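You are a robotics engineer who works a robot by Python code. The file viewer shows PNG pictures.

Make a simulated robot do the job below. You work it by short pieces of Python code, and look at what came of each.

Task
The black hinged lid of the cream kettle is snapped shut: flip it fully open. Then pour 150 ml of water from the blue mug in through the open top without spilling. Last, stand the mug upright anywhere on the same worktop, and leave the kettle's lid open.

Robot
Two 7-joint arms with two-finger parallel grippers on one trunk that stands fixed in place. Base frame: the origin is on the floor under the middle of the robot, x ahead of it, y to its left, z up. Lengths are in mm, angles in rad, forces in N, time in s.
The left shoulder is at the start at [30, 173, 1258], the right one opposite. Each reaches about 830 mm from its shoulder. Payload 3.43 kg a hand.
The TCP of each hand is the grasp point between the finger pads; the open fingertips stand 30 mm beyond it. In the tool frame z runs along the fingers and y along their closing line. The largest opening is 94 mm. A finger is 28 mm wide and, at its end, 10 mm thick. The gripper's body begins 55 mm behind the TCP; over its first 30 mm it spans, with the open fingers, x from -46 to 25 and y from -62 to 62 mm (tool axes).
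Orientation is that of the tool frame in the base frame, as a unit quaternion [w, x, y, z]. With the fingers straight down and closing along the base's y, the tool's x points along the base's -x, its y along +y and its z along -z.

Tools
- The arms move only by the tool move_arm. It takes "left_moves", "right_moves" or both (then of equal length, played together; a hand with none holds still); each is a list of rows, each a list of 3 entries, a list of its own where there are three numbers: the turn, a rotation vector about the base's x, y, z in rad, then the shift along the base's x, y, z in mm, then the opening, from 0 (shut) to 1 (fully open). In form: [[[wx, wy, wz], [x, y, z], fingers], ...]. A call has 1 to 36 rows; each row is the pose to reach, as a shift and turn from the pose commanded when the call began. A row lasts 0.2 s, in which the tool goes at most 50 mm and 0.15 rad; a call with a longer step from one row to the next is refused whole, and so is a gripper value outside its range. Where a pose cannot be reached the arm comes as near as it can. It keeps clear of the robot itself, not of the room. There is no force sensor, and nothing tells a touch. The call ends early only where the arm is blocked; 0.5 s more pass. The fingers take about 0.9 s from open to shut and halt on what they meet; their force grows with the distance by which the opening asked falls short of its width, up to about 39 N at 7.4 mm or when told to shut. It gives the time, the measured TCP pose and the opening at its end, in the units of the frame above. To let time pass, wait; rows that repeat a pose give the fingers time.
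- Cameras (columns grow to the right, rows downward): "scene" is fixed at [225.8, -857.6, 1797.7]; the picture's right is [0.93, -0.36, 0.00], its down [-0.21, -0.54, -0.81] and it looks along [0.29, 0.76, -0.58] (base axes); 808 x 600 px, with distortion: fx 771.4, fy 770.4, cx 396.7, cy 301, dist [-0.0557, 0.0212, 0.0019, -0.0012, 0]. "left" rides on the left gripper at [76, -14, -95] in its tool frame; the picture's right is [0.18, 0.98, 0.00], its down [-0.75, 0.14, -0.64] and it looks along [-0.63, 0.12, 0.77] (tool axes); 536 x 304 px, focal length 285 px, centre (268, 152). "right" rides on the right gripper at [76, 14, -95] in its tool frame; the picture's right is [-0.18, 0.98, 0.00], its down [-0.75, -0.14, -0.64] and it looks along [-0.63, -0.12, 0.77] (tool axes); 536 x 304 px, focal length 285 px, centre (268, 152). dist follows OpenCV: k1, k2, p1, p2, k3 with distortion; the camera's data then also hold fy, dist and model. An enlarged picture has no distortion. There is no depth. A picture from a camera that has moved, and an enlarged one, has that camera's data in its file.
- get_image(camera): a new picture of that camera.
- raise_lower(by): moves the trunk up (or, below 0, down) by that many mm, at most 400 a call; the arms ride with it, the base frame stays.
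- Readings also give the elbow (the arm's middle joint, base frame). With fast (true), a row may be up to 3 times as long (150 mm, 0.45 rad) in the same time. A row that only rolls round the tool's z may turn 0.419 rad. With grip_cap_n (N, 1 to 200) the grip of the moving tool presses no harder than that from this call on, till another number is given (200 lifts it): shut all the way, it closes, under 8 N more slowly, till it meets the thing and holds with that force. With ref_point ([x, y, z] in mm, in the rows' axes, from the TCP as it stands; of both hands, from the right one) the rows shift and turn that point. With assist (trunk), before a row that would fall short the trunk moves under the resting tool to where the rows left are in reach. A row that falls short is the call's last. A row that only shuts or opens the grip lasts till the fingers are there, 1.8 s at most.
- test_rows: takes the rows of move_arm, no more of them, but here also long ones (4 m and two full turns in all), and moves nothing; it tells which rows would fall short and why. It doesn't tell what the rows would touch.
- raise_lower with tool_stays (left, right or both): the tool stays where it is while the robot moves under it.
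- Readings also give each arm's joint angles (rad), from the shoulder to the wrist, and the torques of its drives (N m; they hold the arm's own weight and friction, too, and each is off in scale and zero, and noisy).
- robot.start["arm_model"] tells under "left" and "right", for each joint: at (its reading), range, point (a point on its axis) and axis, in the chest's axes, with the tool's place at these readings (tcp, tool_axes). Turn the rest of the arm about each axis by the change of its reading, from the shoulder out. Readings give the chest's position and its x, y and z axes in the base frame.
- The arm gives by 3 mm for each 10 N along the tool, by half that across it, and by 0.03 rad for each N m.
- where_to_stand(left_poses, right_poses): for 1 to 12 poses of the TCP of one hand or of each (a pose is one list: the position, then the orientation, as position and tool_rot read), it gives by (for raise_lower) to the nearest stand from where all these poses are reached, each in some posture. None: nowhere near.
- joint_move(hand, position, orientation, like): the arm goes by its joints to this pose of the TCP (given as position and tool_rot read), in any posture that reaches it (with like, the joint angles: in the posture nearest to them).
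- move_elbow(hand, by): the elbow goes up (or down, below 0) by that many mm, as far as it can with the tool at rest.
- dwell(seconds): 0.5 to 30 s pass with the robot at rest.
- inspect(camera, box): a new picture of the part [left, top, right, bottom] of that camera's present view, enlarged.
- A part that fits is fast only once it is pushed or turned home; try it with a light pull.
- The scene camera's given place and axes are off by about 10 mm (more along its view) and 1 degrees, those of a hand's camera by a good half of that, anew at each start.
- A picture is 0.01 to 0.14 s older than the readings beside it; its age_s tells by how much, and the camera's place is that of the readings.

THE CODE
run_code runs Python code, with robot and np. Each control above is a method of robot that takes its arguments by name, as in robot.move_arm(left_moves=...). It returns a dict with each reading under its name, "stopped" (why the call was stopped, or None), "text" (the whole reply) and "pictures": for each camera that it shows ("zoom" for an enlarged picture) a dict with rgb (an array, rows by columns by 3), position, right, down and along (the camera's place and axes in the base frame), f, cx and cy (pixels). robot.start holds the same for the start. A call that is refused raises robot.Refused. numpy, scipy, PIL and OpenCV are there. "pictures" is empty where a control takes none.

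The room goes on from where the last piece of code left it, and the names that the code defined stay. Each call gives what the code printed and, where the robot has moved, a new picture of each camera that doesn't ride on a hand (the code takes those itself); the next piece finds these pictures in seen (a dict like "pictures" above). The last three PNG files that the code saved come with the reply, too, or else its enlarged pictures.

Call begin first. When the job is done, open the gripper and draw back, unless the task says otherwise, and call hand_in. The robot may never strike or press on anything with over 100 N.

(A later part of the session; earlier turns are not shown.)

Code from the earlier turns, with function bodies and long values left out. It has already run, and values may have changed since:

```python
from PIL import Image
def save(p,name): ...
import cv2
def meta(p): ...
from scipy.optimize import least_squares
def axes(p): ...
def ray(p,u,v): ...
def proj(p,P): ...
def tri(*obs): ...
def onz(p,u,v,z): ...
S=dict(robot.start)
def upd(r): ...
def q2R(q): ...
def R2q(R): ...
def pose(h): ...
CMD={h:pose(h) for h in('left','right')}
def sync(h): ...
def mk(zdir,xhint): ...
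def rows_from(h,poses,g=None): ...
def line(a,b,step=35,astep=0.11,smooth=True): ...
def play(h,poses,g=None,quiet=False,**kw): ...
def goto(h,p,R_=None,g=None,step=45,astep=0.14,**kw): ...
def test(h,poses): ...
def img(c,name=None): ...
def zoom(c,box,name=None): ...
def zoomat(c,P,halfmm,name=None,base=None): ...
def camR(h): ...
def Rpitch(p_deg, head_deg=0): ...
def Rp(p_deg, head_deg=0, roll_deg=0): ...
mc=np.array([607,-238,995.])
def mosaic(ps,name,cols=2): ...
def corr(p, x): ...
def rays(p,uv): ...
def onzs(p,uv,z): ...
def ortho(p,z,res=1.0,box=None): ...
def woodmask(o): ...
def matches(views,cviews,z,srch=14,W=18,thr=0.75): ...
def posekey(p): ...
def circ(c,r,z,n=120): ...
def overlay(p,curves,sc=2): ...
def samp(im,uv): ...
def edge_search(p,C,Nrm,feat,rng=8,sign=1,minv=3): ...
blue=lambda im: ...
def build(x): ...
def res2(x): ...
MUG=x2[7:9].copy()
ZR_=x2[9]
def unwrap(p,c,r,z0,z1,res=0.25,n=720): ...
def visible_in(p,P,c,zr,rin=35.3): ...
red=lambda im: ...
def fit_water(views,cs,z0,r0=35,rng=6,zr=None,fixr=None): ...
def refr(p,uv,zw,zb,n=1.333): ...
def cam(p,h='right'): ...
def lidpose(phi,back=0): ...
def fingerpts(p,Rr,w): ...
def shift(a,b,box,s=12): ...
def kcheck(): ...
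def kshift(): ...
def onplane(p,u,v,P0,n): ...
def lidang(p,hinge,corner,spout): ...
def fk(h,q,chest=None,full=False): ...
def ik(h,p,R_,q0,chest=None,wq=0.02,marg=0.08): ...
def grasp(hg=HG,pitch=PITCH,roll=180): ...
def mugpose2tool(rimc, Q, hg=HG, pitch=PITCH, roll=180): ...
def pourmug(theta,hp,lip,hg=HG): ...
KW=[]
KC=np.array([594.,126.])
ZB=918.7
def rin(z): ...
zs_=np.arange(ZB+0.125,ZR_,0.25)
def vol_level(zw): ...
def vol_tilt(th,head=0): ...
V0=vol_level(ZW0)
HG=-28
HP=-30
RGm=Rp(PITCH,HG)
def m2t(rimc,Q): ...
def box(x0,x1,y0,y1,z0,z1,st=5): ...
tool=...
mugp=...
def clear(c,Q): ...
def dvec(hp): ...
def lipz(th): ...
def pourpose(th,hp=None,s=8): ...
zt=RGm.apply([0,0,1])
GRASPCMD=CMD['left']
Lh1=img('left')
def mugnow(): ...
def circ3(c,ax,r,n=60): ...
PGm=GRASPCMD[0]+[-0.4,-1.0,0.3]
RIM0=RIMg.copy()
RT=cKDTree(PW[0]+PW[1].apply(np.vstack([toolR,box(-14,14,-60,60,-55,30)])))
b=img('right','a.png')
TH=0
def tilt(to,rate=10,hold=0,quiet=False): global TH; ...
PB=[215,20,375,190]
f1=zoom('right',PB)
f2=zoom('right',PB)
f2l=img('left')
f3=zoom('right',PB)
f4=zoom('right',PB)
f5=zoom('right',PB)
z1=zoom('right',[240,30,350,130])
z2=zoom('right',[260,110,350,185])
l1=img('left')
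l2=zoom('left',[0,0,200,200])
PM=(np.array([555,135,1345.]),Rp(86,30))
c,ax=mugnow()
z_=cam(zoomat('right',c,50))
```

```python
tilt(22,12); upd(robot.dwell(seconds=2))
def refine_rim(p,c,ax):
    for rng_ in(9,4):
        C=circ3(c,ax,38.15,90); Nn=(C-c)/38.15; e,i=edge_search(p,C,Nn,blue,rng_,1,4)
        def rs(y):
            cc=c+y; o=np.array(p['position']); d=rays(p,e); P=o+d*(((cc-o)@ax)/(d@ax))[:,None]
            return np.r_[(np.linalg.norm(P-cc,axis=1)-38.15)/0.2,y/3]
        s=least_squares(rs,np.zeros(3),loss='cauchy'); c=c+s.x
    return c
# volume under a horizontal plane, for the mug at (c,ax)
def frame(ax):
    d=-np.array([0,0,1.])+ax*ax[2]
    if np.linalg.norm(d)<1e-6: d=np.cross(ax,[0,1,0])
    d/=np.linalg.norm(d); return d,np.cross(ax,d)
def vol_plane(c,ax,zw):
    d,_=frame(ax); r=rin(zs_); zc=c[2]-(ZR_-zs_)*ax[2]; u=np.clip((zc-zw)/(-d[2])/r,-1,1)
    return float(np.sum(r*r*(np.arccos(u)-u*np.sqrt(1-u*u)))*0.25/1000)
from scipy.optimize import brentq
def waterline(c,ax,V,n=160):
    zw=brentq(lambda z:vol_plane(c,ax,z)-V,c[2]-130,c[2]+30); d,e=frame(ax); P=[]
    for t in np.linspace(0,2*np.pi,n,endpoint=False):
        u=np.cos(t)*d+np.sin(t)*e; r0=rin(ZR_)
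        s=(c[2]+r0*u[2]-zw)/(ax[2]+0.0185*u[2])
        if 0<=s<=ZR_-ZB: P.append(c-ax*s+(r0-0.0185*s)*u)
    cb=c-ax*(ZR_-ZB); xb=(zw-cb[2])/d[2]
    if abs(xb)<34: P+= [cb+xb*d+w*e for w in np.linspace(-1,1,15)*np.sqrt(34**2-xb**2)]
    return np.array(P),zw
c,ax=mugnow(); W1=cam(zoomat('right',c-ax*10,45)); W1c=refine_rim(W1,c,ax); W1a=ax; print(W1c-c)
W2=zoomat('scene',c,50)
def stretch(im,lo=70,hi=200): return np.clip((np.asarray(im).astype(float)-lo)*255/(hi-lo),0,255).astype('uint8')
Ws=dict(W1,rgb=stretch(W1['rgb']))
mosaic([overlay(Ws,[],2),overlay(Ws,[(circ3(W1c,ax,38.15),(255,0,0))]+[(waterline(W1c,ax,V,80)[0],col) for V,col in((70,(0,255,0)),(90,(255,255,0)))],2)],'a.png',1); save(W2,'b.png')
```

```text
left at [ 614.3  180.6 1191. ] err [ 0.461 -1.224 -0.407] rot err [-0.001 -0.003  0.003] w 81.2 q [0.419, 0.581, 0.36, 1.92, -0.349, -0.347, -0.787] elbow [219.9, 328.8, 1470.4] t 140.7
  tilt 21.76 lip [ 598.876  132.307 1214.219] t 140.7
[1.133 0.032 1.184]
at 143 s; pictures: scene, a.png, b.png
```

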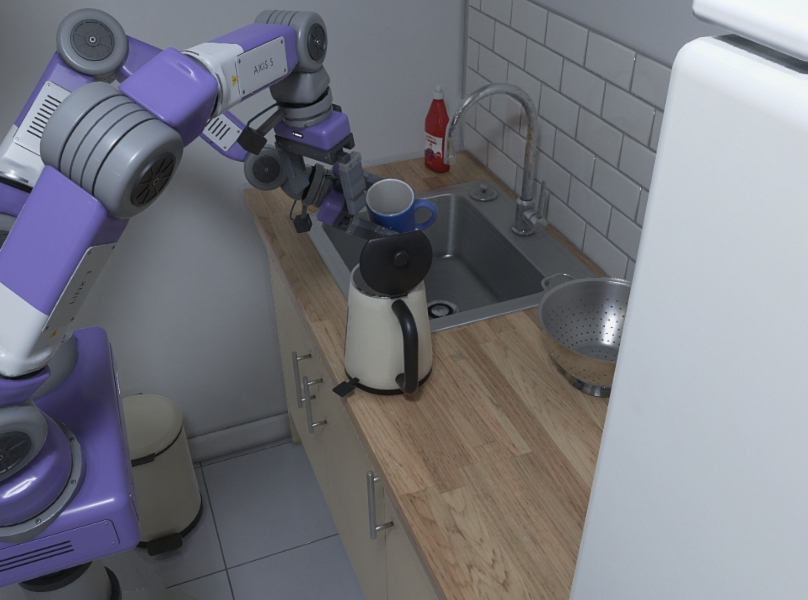

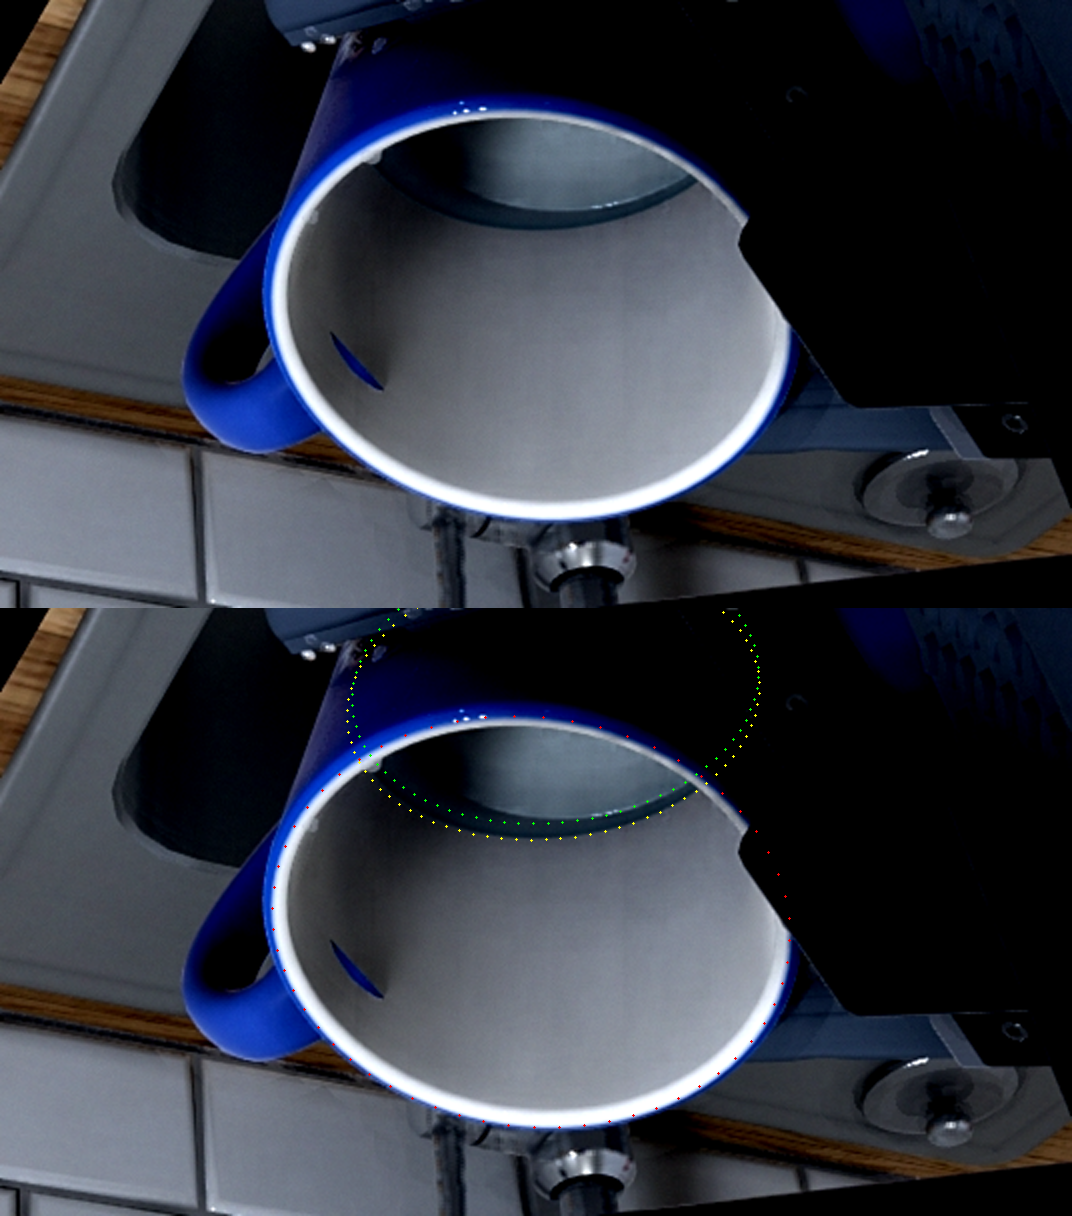

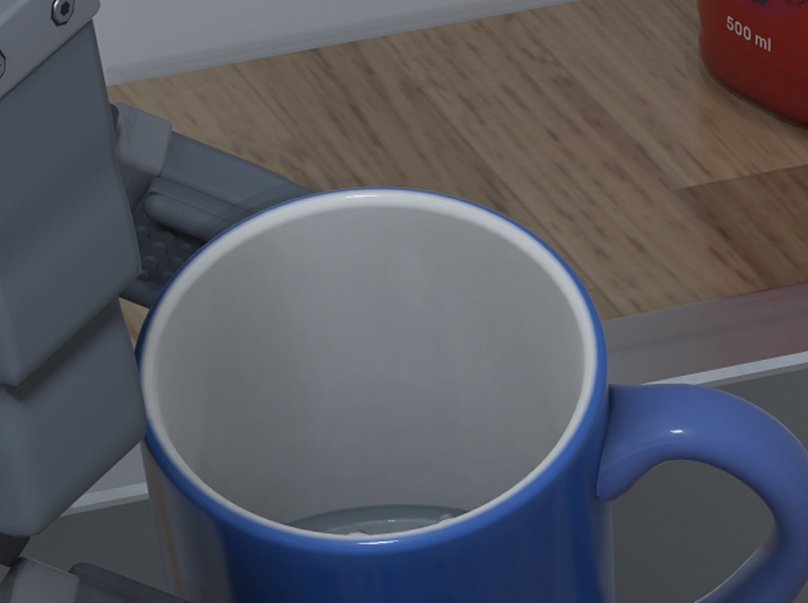

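```python
def fit_vol(p,c,ax,V,rng_=8):
    C,zw=waterline(c,ax,V,160); o=np.array(p['position']); t=((c-C)@ax)/((o-C)@ax); Q=C+(o-C)*t[:,None]
    m=np.linalg.norm(Q-c,axis=1)<33; C=C[m]; cen=c-ax*((c[2]-zw)/ax[2]); Nn=C-cen; Nn/=np.linalg.norm(Nn,axis=1)[:,None]
    e,i=edge_search(p,C,Nn,red,rng_,1,1.5); Vs=[]
    for d in rays(p,e):
        def f(s):
            P=o+d*s; h=(c-P)@ax; return np.linalg.norm(P-(c-ax*h))-rin(ZR_-h)
        s0=((c-o)@ax)/(d@ax); P=o+d*brentq(f,s0,s0+200); Vs.append(vol_plane(c,ax,P[2]))
    return np.array(Vs)
Vs=fit_vol(W1,W1c,W1a,87); print(Vs.round(0),np.median(Vs))
now=img('right'); sc=img('scene')
mosaic([cv2.resize(np.asarray(k['rgb']).astype('uint8')[0:200,80:400],None,fx=3,fy=3,interpolation=cv2.INTER_CUBIC) for k in(b,now)],'a.png',1)
zoom('scene',[400,260,560,400],'b.png'); zoom('right',[130,20,260,130],'c.png')
```

```text
[84. 84. 84. 84. 84. 84. 85. 85. 85. 85. 85. 86. 86. 86. 87. 87. 87. 87. 87. 87. 87. 87. 87. 87. 87. 87. 88. 88. 88. 88. 88. 88. 89. 89. 89. 89. 89. 89. 89.
 89. 89. 89. 90. 90. 90.] 87.41667408323944
at 143 s; pictures: a.png, b.png, c.png
```

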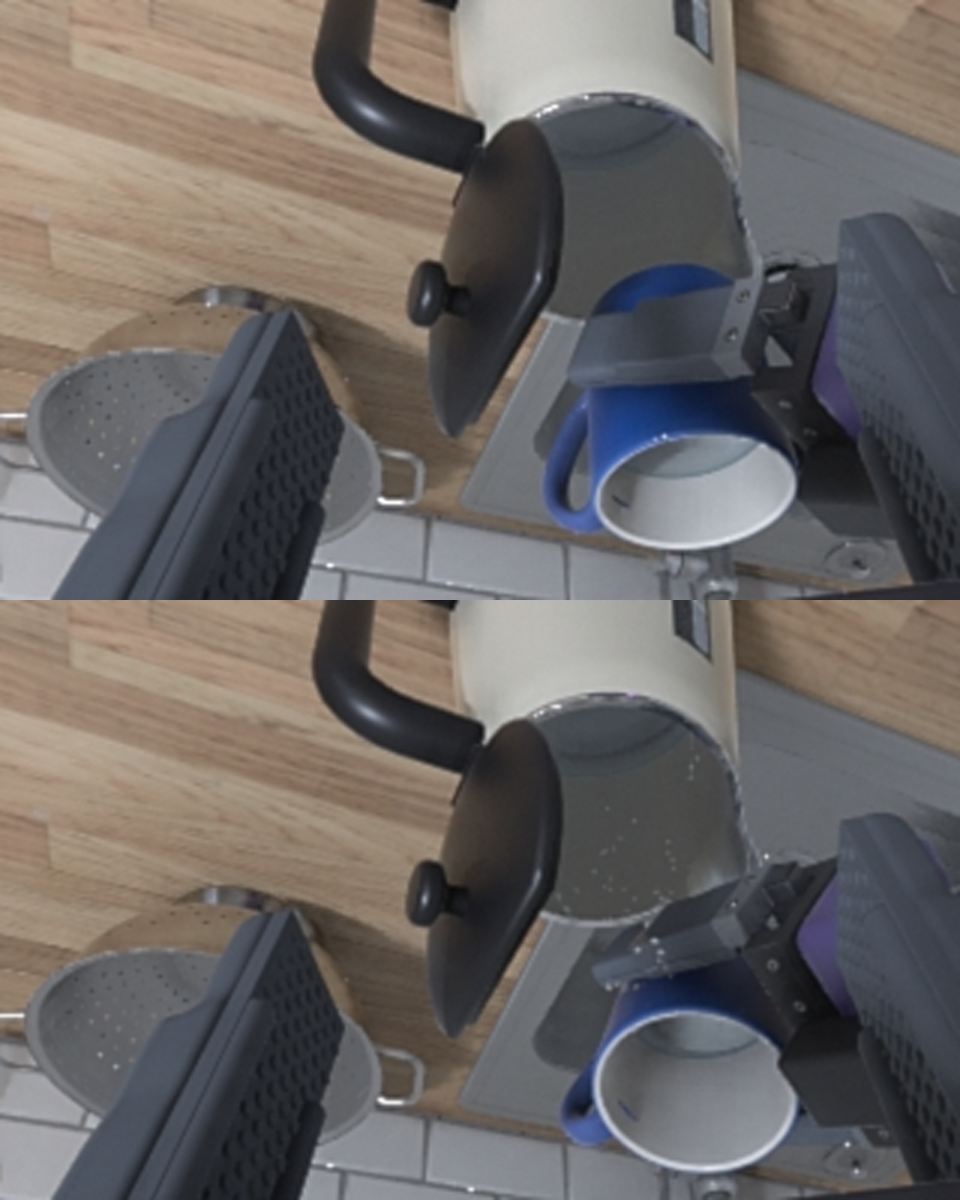

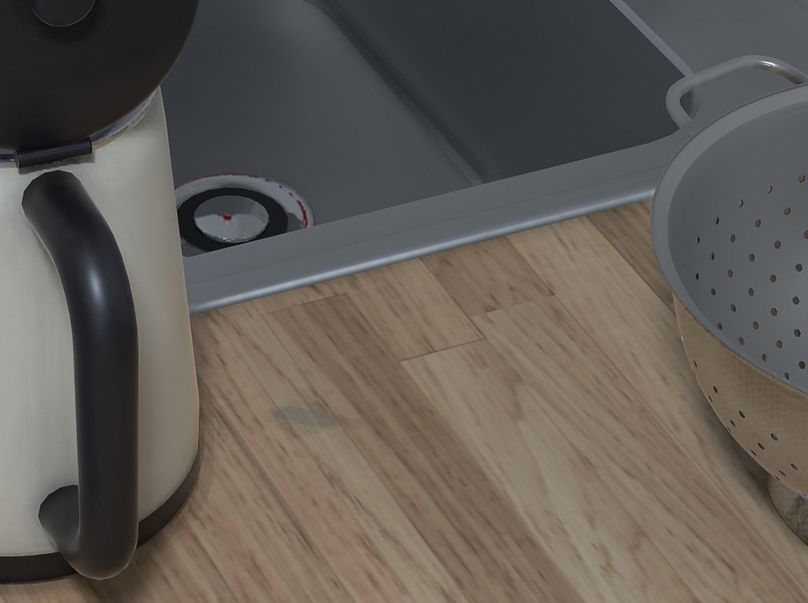

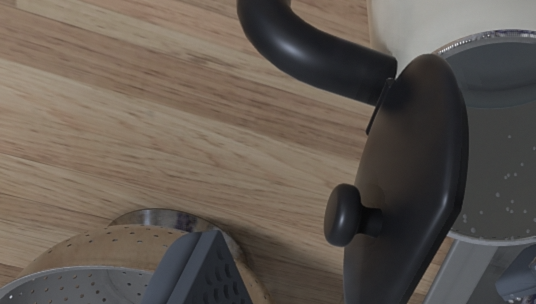

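```python
cloud=np.vstack([PGm+RGm.apply(tool),mugp])-RIM0
SS=-2
def lipz(th): return 1108+np.interp(th,[0,22,35,44,50,60,66,73,80],[120,106,95,84,72,59,53,47,44])
def pourpose(th,hp=None,s=None):
    s=np.interp(th,[22,55],[8,SS]) if s is None else s
    c,Q=pourmug(th,HP,np.r_[KC,lipz(th)]-s*dvec(HP),HG); return m2t(c,Q)
bad=False
for th in(22,35,44,50,55,60,66,70,73,76):
    c,Q=pourmug(th,HP,np.r_[KC,lipz(th)]-np.interp(th,[22,55],[8,SS])*dvec(HP),HG); k,l=clear(c,Q); p,R_=pourpose(th)
    print(th,round(k,1),round(l,1),round(RT.query(p+R_.apply(tool))[0].min())); bad|=(k<6.5 or l<12)
if not bad:
    tilt(60,12); g1=zoom('right',PB); img('left','b.png'); save(g1,'a.png')
```

```text
22 15.6 43.0 41
35 14.2 34.5 42
44 13.4 32.5 47
50 11.6 32.2 50
55 13.2 30.5 48
60 15.0 29.0 45
66 11.0 28.0 40
70 9.5 28.2 41
73 8.9 28.5 43
76 9.7 28.8 45
left at [ 610.   175.1 1181.1] err [-0.548 -1.024  1.167] rot err [ 0.001 -0.008 -0.003] w 81.2 q [0.068, 0.66, -0.014, 2.051, -0.11, -0.895, -1.403] elbow [254.7, 267.3, 1473.6] t 146.4
  tilt 59.99 lip [ 592.302  123.756 1168.703] t 146.4
at 147 s; pictures: scene, b.png, a.png
```

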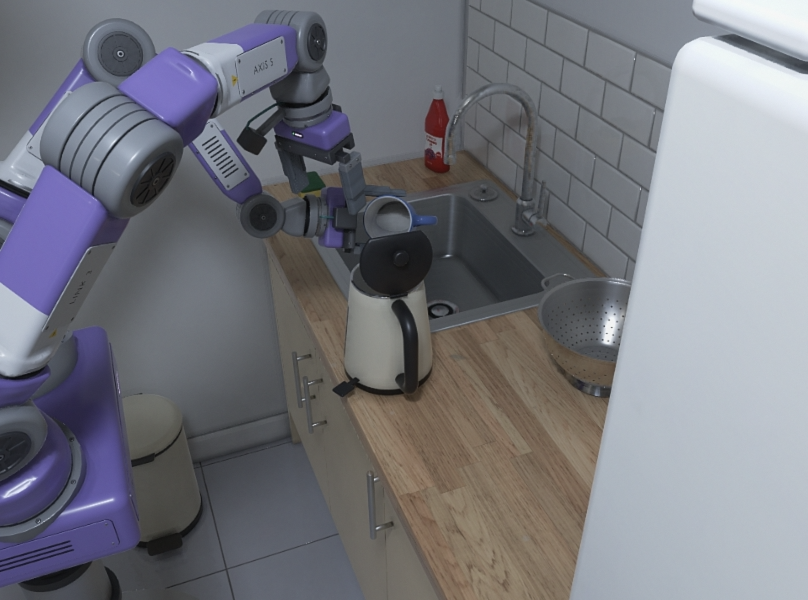

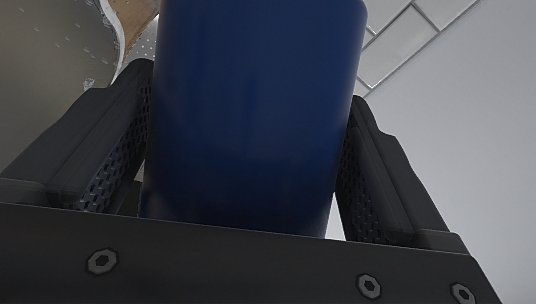

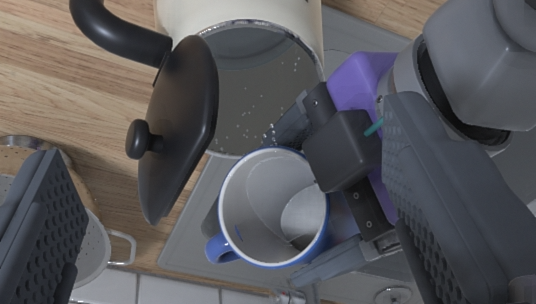

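```python
tilt(73.0,7,quiet=True); f1=zoom('right',PB); f2=img('left'); f3=zoom('right',PB); print(upd(robot.dwell(seconds=0.5))['clock']); f4=zoom('right',PB)
tilt(58,14,quiet=True); f5=zoom('right',PB)
upd(robot.dwell(seconds=1.5))
tilt(14,12,quiet=True); upd(robot.dwell(seconds=3))
c,ax=mugnow(); W3=cam(zoomat('right',c-ax*10,45)); W3c=refine_rim(W3,c,ax); W3a=ax
mosaic([f1,f2,f3,f4,f5,W3],'a.png')
```

```text
tilt 73.21 lip [ 592.328  123.618 1156.005] t 149.1
151.6
  tilt 58.06 lip [ 592.814  124.178 1169.899] t 154.0
  tilt 13.97 lip [ 598.452  131.339 1220.126] t 160.4
at 163 s; pictures: scene, a.png
```

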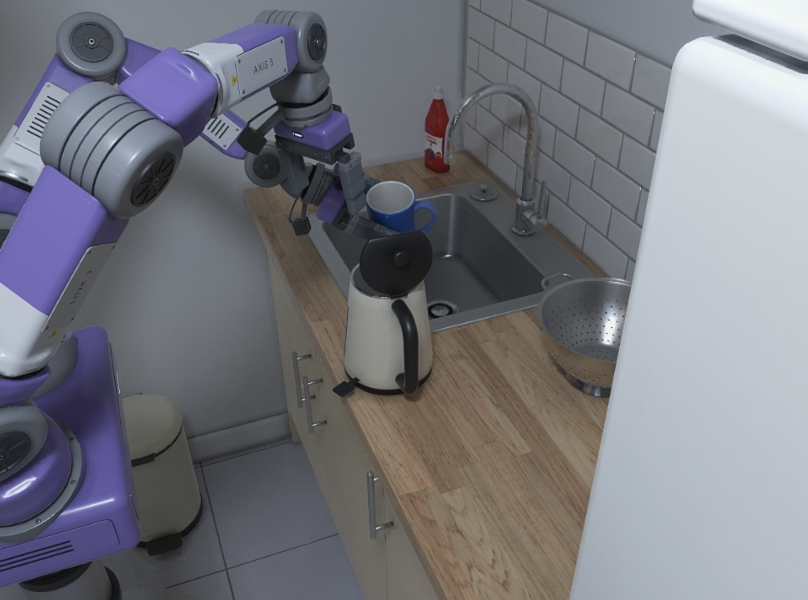

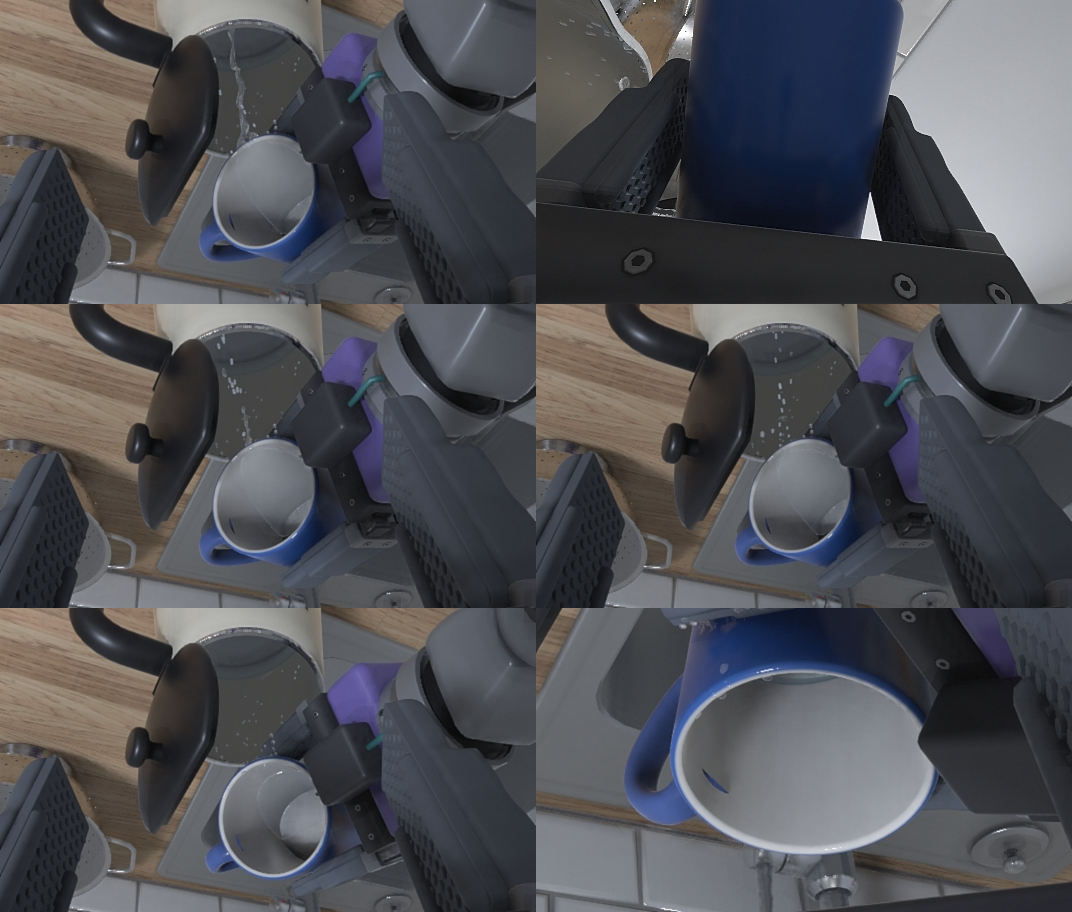

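```python
try: print('from here',np.median(fit_vol(W3,W3c,W3a,52)))
except Exception as e: print(e)
goto('right',[515,80,1355],Rp(77,34),step=25)
res_=[]
for th in(14,19):
    if th!=TH: tilt(th,6,quiet=True); upd(robot.dwell(seconds=3))
    c,ax=mugnow(); W=cam(zoomat('right',c-ax*12,45)); Wc=refine_rim(W,c,ax); Vs=fit_vol(W,Wc,ax,52,6); print(th,Wc-c,Vs.round(0),np.median(Vs))
    res_.append(overlay(dict(W,rgb=stretch(W['rgb'],40,200)),[(circ3(Wc,ax,38.15),(255,0,0)),(waterline(Wc,ax,V0-150,60)[0],(0,255,0))],2))
mosaic(res_,'a.png',1)
```

```text
from here 49.76638162554524
right at [ 517.2   78.9 1355.4] err [ 2.2 -1.1  0.4] rot err [ 0.001  0.005 -0.007] w 93.7 q [-0.435, 0.791, 0.389, 0.942, -0.564, 1.47, 0.162] elbow [250.8, -132.2, 1491.9] t 164.4
14 [-0.085  0.176 -0.743] [43. 44. 44. 45. 45. 45. 45. 45. 45. 45. 45. 45. 56. 45. 46. 47. 47. 47. 48. 48. 48. 48. 49. 49. 49. 49. 49. 49. 50. 49. 50. 50. 50. 50. 50. 50. 51. 50. 50.
 50. 50. 50. 52. 52.] 48.817809568931196
  tilt 19.14 lip [ 597.131  132.191 1215.76 ] t 165.8
19 [-0.135 -1.273  0.869] [41. 42. 42. 43. 43. 43. 44. 43. 45. 44. 45. 44. 45. 57. 45. 45. 46. 46. 47. 47. 48. 48. 48. 48. 49. 49. 49. 49. 49. 49. 49. 49. 49. 50. 49. 50. 50. 52. 52.
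 52. 52. 53. 52. 53. 56. 54. 53. 54. 52. 55. 54. 55. 55.] 48.64566337016065
at 169 s; pictures: scene, a.png
```

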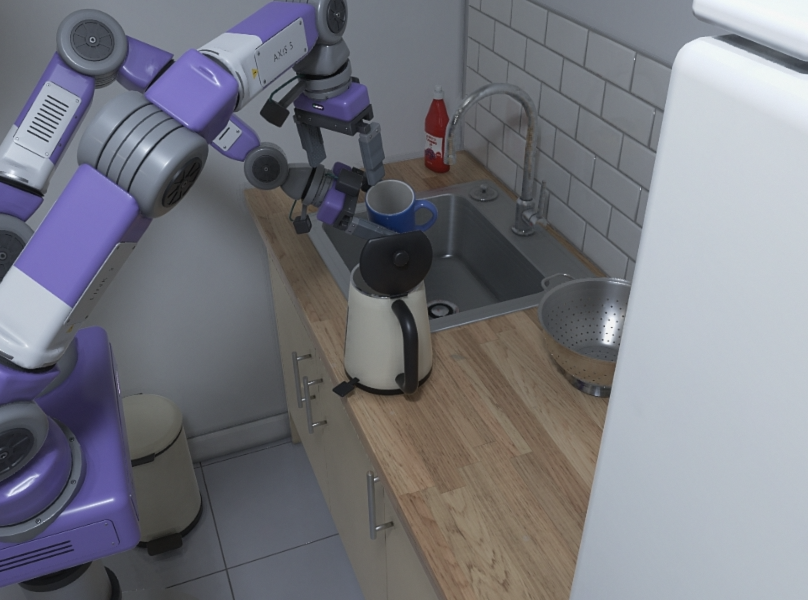

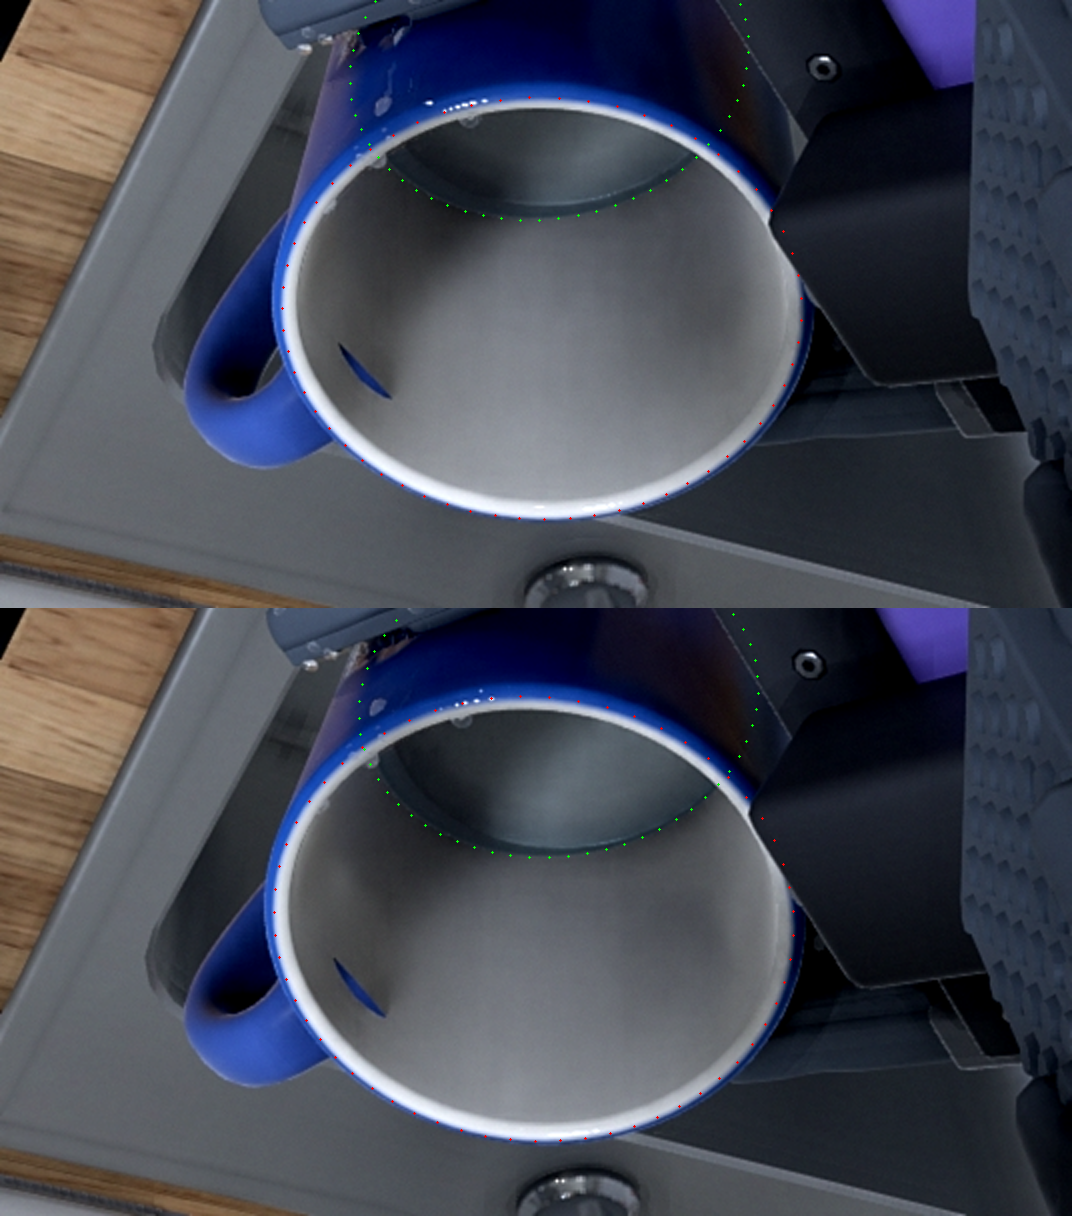

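```python
tilt(0,10)
goto('right',[450,-100,1370],Rp(78,32)); goto('right',[450,-390,1330],Rp(80,30))
p,_=CMD['left']
ok=goto('left',[600,185,1325],RGm,step=25) and goto('left',[570,-70,1325],RGm,step=28) and goto('left',[585,-170,1200],RGm,step=28) and goto('left',GRASPCMD[0]+[0,0,30],RGm,step=28)
c,ax=mugnow(); print(ok,c,ax); W=cam(zoomat('right',c-ax*15,60)); Wc=refine_rim(W,c,ax); print(Wc-c)
Lh2=img('left'); mosaic([overlay(W,[(circ3(c,ax,38.15),(255,0,0))],1),Lh2,Lh1],'a.png')
```

```text
left at [ 606.7  170.2 1187.3] err [-1.028 -1.038 -0.676] rot err [ 0.002 -0.008  0.007] w 81.2 q [0.714, 0.688, 0.724, 1.861, -0.513, -0.119, -0.471] elbow [216.3, 374.2, 1432.9] t 171.1
  tilt 0.08 lip [ 578.039  163.192 1227.217] t 171.1
right at [ 451.3 -100.7 1371.1] err [ 1.3 -0.7  1.1] rot err [0.006 0.001 0.002] w 93.7 q [-0.049, 0.276, 0.421, 1.51, -0.407, 1.337, -0.052] elbow [147.1, -258.1, 1549.4] t 173.0
right at [ 450.8 -390.4 1330.4] err [ 0.8 -0.4  0.4] rot err [ 0.003 -0.001  0.001] w 93.7 q [0.438, 0.246, 0.161, 1.326, -0.246, 1.353, -0.81] elbow [136.0, -321.5, 1528.4] t 175.5
left at [ 598.7  184.5 1324.6] err [-1.3 -0.5 -0.4] rot err [ 0.005 -0.006  0.004] w 81.2 q [0.824, 0.457, 0.974, 1.761, -0.417, 0.188, -0.386] elbow [159.3, 362.1, 1486.5] t 177.7
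left at [ 569.8  -72.1 1325.1] err [-0.2 -2.1  0.1] rot err [ 0.005 -0.006  0.007] w 81.2 q [-0.871, 0.538, -0.485, 1.794, -0.077, -0.073, -0.021] elbow [166.7, 134.4, 1546.9] t 180.8
left at [ 584.2 -171.1 1200.8] err [-0.8 -1.1  0.8] rot err [ 0.005 -0.008  0.007] w 81.2 q [-0.932, 0.97, -0.504, 1.649, 0.096, -0.29, 0.051] elbow [214.1, 24.1, 1477.9] t 183.1
left at [ 604.2 -234.7  997.6] err [-0.495 -1.483  1.166] rot err [ 0.006 -0.006  0.003] w 81.2 q [-0.831, 1.564, -0.476, 1.215, 0.279, -0.428, 0.058] elbow [257.7, -50.2, 1306.4] t 185.8
True [ 613.668 -239.211 1037.54 ] [ 0.    -0.004  1.   ]
[ 0.979 -0.059  1.83 ]
at 186 s; pictures: scene, a.png
```

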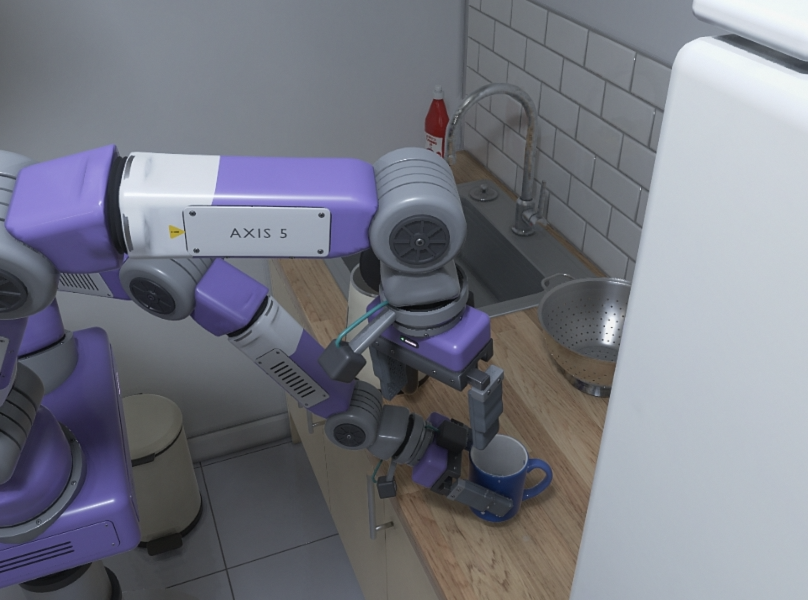

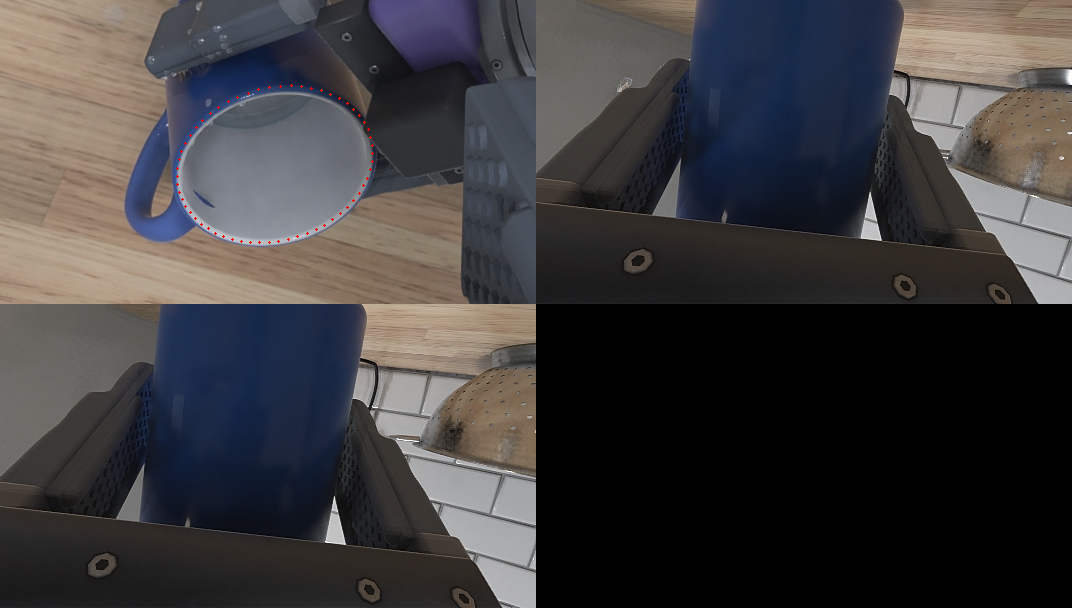

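```python
goto('left',GRASPCMD[0]+[0,0,5],RGm,step=12); print(S['left_joint torques'])
goto('left',GRASPCMD[0]+[0,0,-1.2],RGm,step=3); print(S['left_joint torques'])
play('left',[CMD['left']]*4,g=[0.8,0.86,0.92,1.0]); play('left',[CMD['left']],g=1.0)
a1=img('left')
goto('left',CMD['left'][0]-60*zt,RGm,step=18)
goto('left',CMD['left'][0]-60*zt+[0,0,30],RGm,step=30)
a2=img('left'); mosaic([a1,a2],'a.png')
```

```text
left at [ 604.3 -232.9  971.4] err [-0.395  0.317 -0.034] rot err [ 0.005 -0.008  0.007] w 81.2 q [-0.81, 1.628, -0.475, 1.162, 0.293, -0.443, 0.054] elbow [263.5, -50.2, 1285.6] t 187.1
[-5.32, -21.21, -2.07, -6.33, -0.05, -1.59, -0.01]
left at [ 604.2 -234.7  968.2] err [-0.495 -1.483  2.966] rot err [ 0.002 -0.01   0.004] w 81.2 q [-0.806, 1.648, -0.476, 1.143, 0.3, -0.447, 0.052] elbow [262.1, -49.6, 1280.2] t 188.2
[-5.22, -18.82, -2.07, -5.31, -0.03, -1.21, -0.04]
left at [ 603.5 -233.4  965. ] err [-1.195 -0.183 -0.234] rot err [ 0.002 -0.008  0.003] w 93.6 q [-0.806, 1.649, -0.476, 1.145, 0.3, -0.449, 0.052] elbow [263.6, -54.1, 1279.3] t 189.5
left at [ 603.5 -233.4  964.9] err [-1.195 -0.183 -0.334] rot err [ 0.002 -0.008  0.003] w 93.6 q [-0.806, 1.649, -0.476, 1.145, 0.3, -0.449, 0.052] elbow [263.6, -54.1, 1279.3] t 189.8
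left at [ 557.5 -209.5  992.3] err [-0.419 -1.154 -1.102] rot err [ 0.001 -0.01   0.005] w 93.6 q [-0.881, 1.475, -0.442, 1.504, 0.255, -0.621, 0.084] elbow [245.7, -53.2, 1340.5] t 191.5
left at [ 508.8 -183.7 1051.8] err [-2.344 -0.225  0.23 ] rot err [ 0.001 -0.01   0.005] w 93.6 q [-0.977, 1.251, -0.44, 1.834, 0.246, -0.712, 0.086] elbow [221.0, -39.8, 1410.7] t 192.7
at 193 s; pictures: scene, a.png
```

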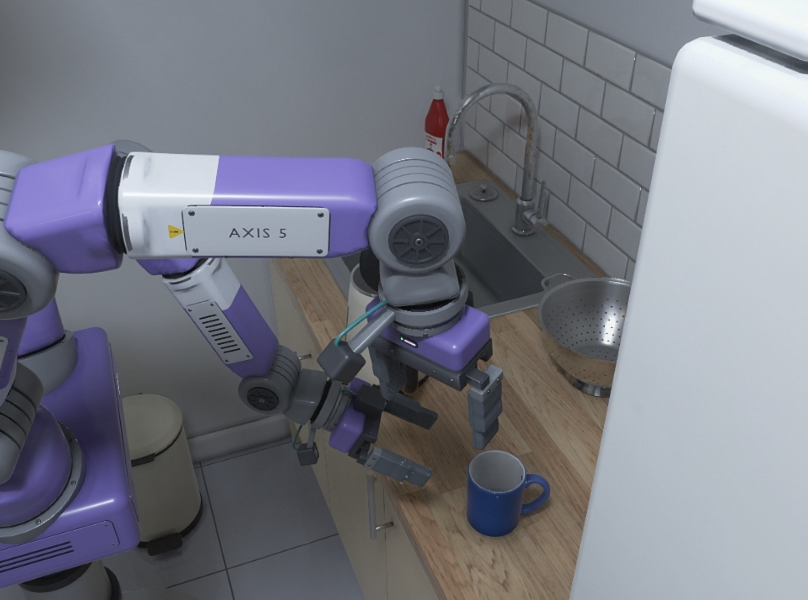

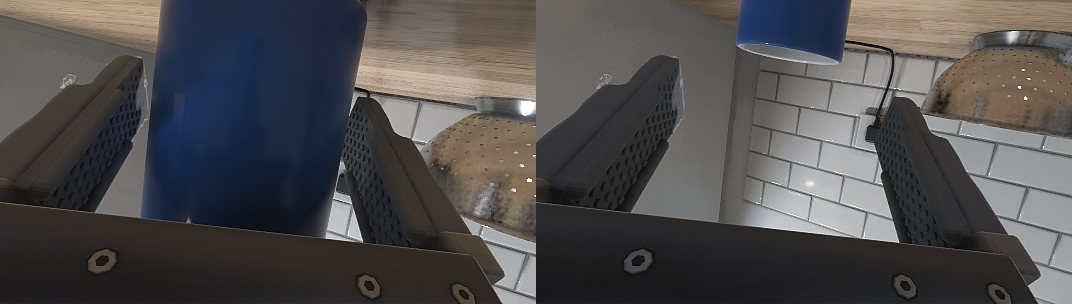

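```python
goto('left',[440,-60,1270],Rp(48,-28)); goto('left',[430,200,1330],Rp(55,-28)); goto('left',[430,370,1330],Rp(65,-40))
goto('right',[560,-260,1220],Rp(88,5))
FV=[];cs=[]
for p,R_ in [([610,-240,1100],Rp(100)),([570,-240,1095],Rp(90))]:
    goto('right',p,R_); W=cam(zoomat('right',mc,62)); c=refine_rim(W,np.r_[MUG,ZR_],np.array([0,0,1.])); 
    s,pts=fit_water([W],[c[:2]],c[2]-74.5,34.35,5,zr=c[2],fixr=34.35); zw=s.x[0]-c[2]+ZR_
    print('rim',c,'level',zw,'left',vol_level(zw),'poured',V0-vol_level(zw),len(pts[0]))
    FV.append(overlay(W,[(circ(c,34.35,s.x[0],50),(255,0,0))],2))
mosaic(FV,'a.png',1)
```

```text
left at [ 439.   -59.5 1269.4] err [-1.   0.5 -0.6] rot err [-0.002 -0.004  0.006] w 93.6 q [-1.4, 0.466, -0.911, 2.096, 0.147, 0.19, -0.091] elbow [85.0, 124.3, 1572.0] t 195.0
left at [ 429.8  199.3 1331.3] err [-0.2 -0.7  1.3] rot err [ 0.002 -0.008  0.   ] w 93.6 q [-1.412, -0.328, -1.145, 2.028, -0.625, 0.796, -0.037] elbow [46.7, 368.2, 1514.5] t 197.2
left at [ 429.5  369.4 1330. ] err [-0.5 -0.6  0. ] rot err [ 0.003 -0.005 -0.001] w 93.6 q [-1.58, -0.559, -1.431, 1.571, -0.658, 1.319, -0.623] elbow [66.6, 423.2, 1459.3] t 198.9
right at [ 561.7 -261.  1220.4] err [ 1.7 -1.   0.4] rot err [ 0.002  0.005 -0.003] w 93.7 q [0.126, 0.679, 0.134, 1.155, -0.445, 1.299, 0.009] elbow [259.6, -273.4, 1465.3] t 200.7
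right at [ 609.2 -241.4 1100.3] err [-0.8 -1.4  0.3] rot err [ 0.003  0.002 -0.006] w 93.7 q [0.093, 1.279, 0.079, 0.393, -0.428, 1.632, -0.021] elbow [347.5, -220.1, 1304.7] t 202.2
rim [ 614.637 -238.557 1005.887] level 932.0434503912595 left 49.05979424696841 poured 152.6418150814021 69
right at [ 570.4 -240.2 1095.7] err [ 0.4 -0.2  0.7] rot err [ 0.004  0.002 -0.004] w 93.7 q [0.129, 0.867, 0.07, 1.232, -0.461, 1.065, 0.148] elbow [295.0, -265.1, 1418.5] t 203.3
rim [ 614.414 -238.638 1007.799] level 931.759834848607 left 48.00964763441091 poured 153.69196169395957 44
at 203 s; pictures: scene, a.png
```

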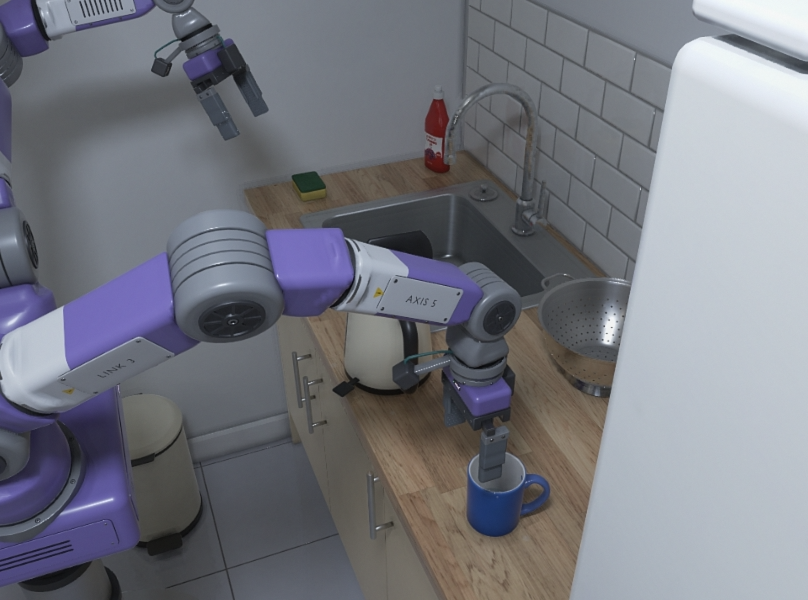

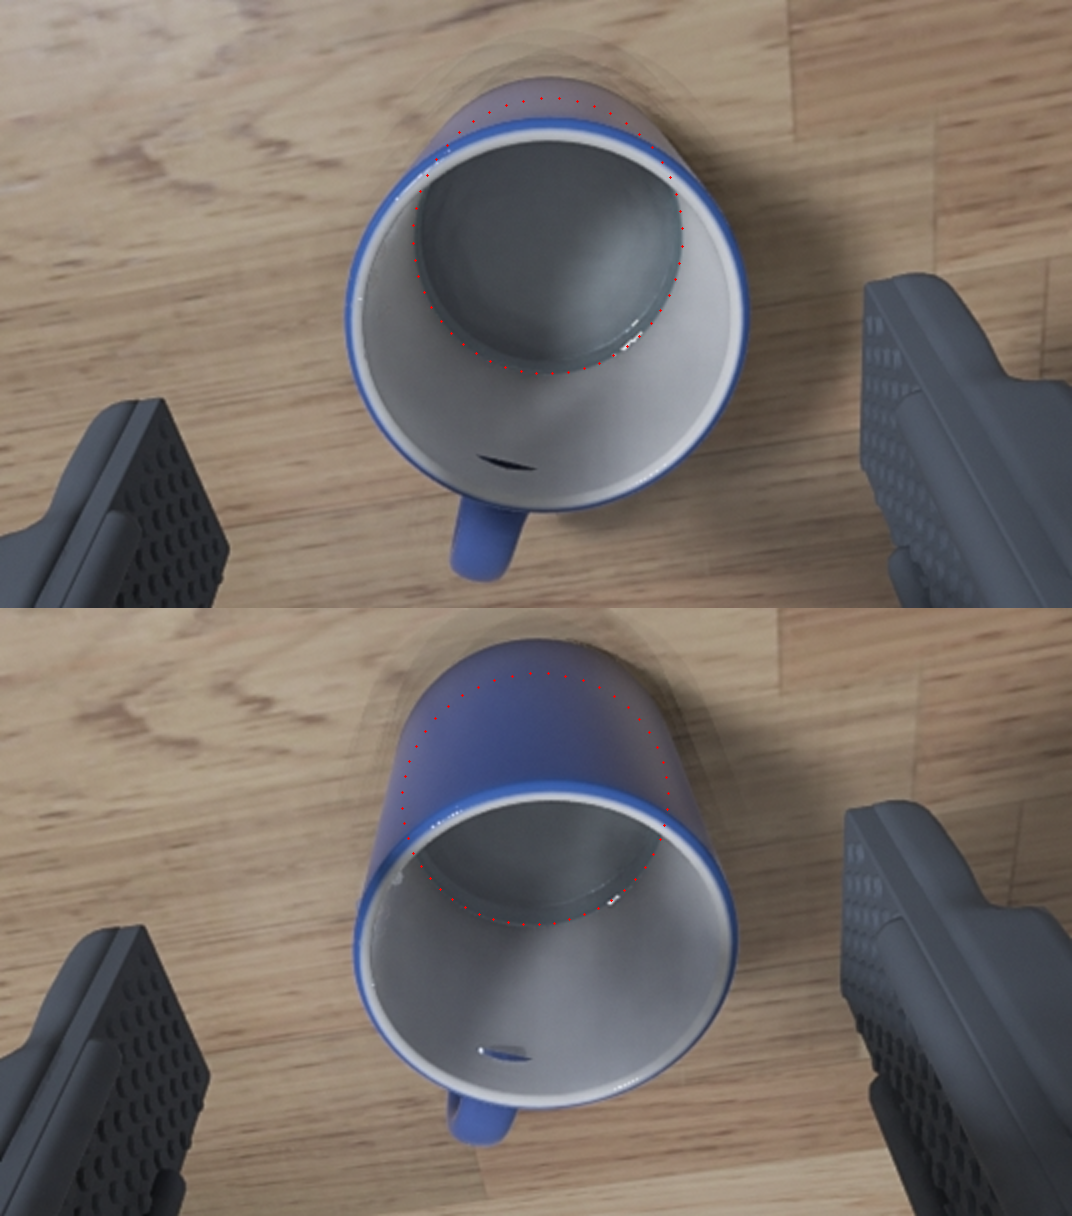

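```python
goto('right',[500,-200,1320],Rp(82,5)); goto('right',[470,60,1330],Rp(80,10)); goto('right',[530,88,1310],Rp(85,12))
K9=cam(zoomat('right',[594,127,1115],95))
def kun(p):
    t=np.radians(np.linspace(-50,60,440)); zs=np.arange(990,915,-0.25); T,Z=np.meshgrid(t,zs); r=56+0.1*(1108-Z)
    uv=proj(p,np.c_[(KC[0]+r*np.cos(T)).ravel(),(KC[1]+r*np.sin(T)).ravel(),Z.ravel()]).reshape(*T.shape,2).astype('float32')
    u=stretch(cv2.remap(np.asarray(p['rgb']).astype('uint8'),uv[...,0],uv[...,1],cv2.INTER_CUBIC),40,130)
    for z in range(920,990,10):
        r_=int((990-z)*4); cv2.line(u,(0,r_),(8,r_),(255,0,0)); cv2.putText(u,str(z),(10,r_+4),0,0.35,(255,255,0))
    return cv2.copyMakeBorder(u,0,4,0,96,cv2.BORDER_CONSTANT)
mosaic([KW[0],K9,kun(KW[0]),kun(K9)],'a.png')
goto('right',[420,-150,1400],Rp(85,0))
goto('left',[640,370,1230],Rp(80,-80))
b9=img('left'); z9=zoomat('left',[640,190,930],150,None,b9); mosaic([cv2.resize(np.asarray(k['rgb']).astype('uint8'),None,fx=2,fy=2) for k in(b9,z9)],'b.png',1)
zoom('scene',[310,215,500,410],'c.png')
```

```text
right at [ 501.5 -200.3 1320.9] err [ 1.5 -0.3  0.9] rot err [0.008 0.004 0.001] w 93.7 q [-0.037, 0.372, 0.141, 1.415, -0.415, 1.297, 0.157] elbow [178.6, -260.5, 1533.1] t 205.3
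right at [ 472.    58.5 1331.5] err [ 2.  -1.5  1.5] rot err [ 0.005  0.006 -0.005] w 93.7 q [-0.483, 0.635, 0.267, 1.272, -0.515, 1.363, 0.644] elbow [217.7, -152.0, 1520.4] t 207.7
right at [ 531.4   89.1 1312.5] err [1.4 1.1 2.5] rot err [ 0.     0.007 -0.001] w 93.7 q [-0.515, 0.993, 0.25, 0.689, -0.517, 1.623, 0.457] elbow [278.7, -84.0, 1446.0] t 208.8
right at [ 421.1 -149.  1401.3] err [1.1 1.  1.3] rot err [ 0.006  0.001 -0.004] w 93.7 q [-0.209, 0.204, 0.182, 1.456, -0.387, 1.541, 0.4] elbow [125.1, -254.1, 1557.6] t 211.2
STOP None clock: 213.1
left_position: [540.2, 369.5, 1277.4]
left_tool_rot: [0.136, 0.507, 0.849, -0.062]
left_grip_width: 93.6
left_joint angles: [-2.26, -0.965, -1.59, 1.002, -1.164, 1.719, -0.937]
left_joint torques: [-4.58, 15.75, 5.85, -0.68, 0.12, -0.16, 0.03]
left_elbow: [223.7, 407.6, 1369.2]
left hand out of reach, approached as far as the arm can: row 5 (row 5: joint 1 at its end (1 is at the shoulder); short by 35.0 mm and 0.105 rad)
right_position: [420.6, -148.6, 1401.4]
right_tool_rot: [0.043, 0.002, 0.999, 0.003]
right_grip_width: 93.7
right_joint angles: [-0.211, 0.206, 0.183, 1.449, -0.389, 1.546, 0.4]
right_joint torques: [-2.78, -6.98, 1.37, -4.89, -0.05, -0.19, 0.0]
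right_elbow: [129.4, -252.9, 1554.3]
left joints allow a turn about the tool's z of: [2.094, -3.84]
trunk travel left (down, up): [-375.0, 35.0]
chest position: [-0.7, -0.3, 1257.7]
chest axes: [[1.0, 0.0, 0.0003], [0.0, 1.0, 0.0], [-0.0003, 0.0, 1.0]]
at 213 s; pictures: scene, a.png, b.png, c.png
```

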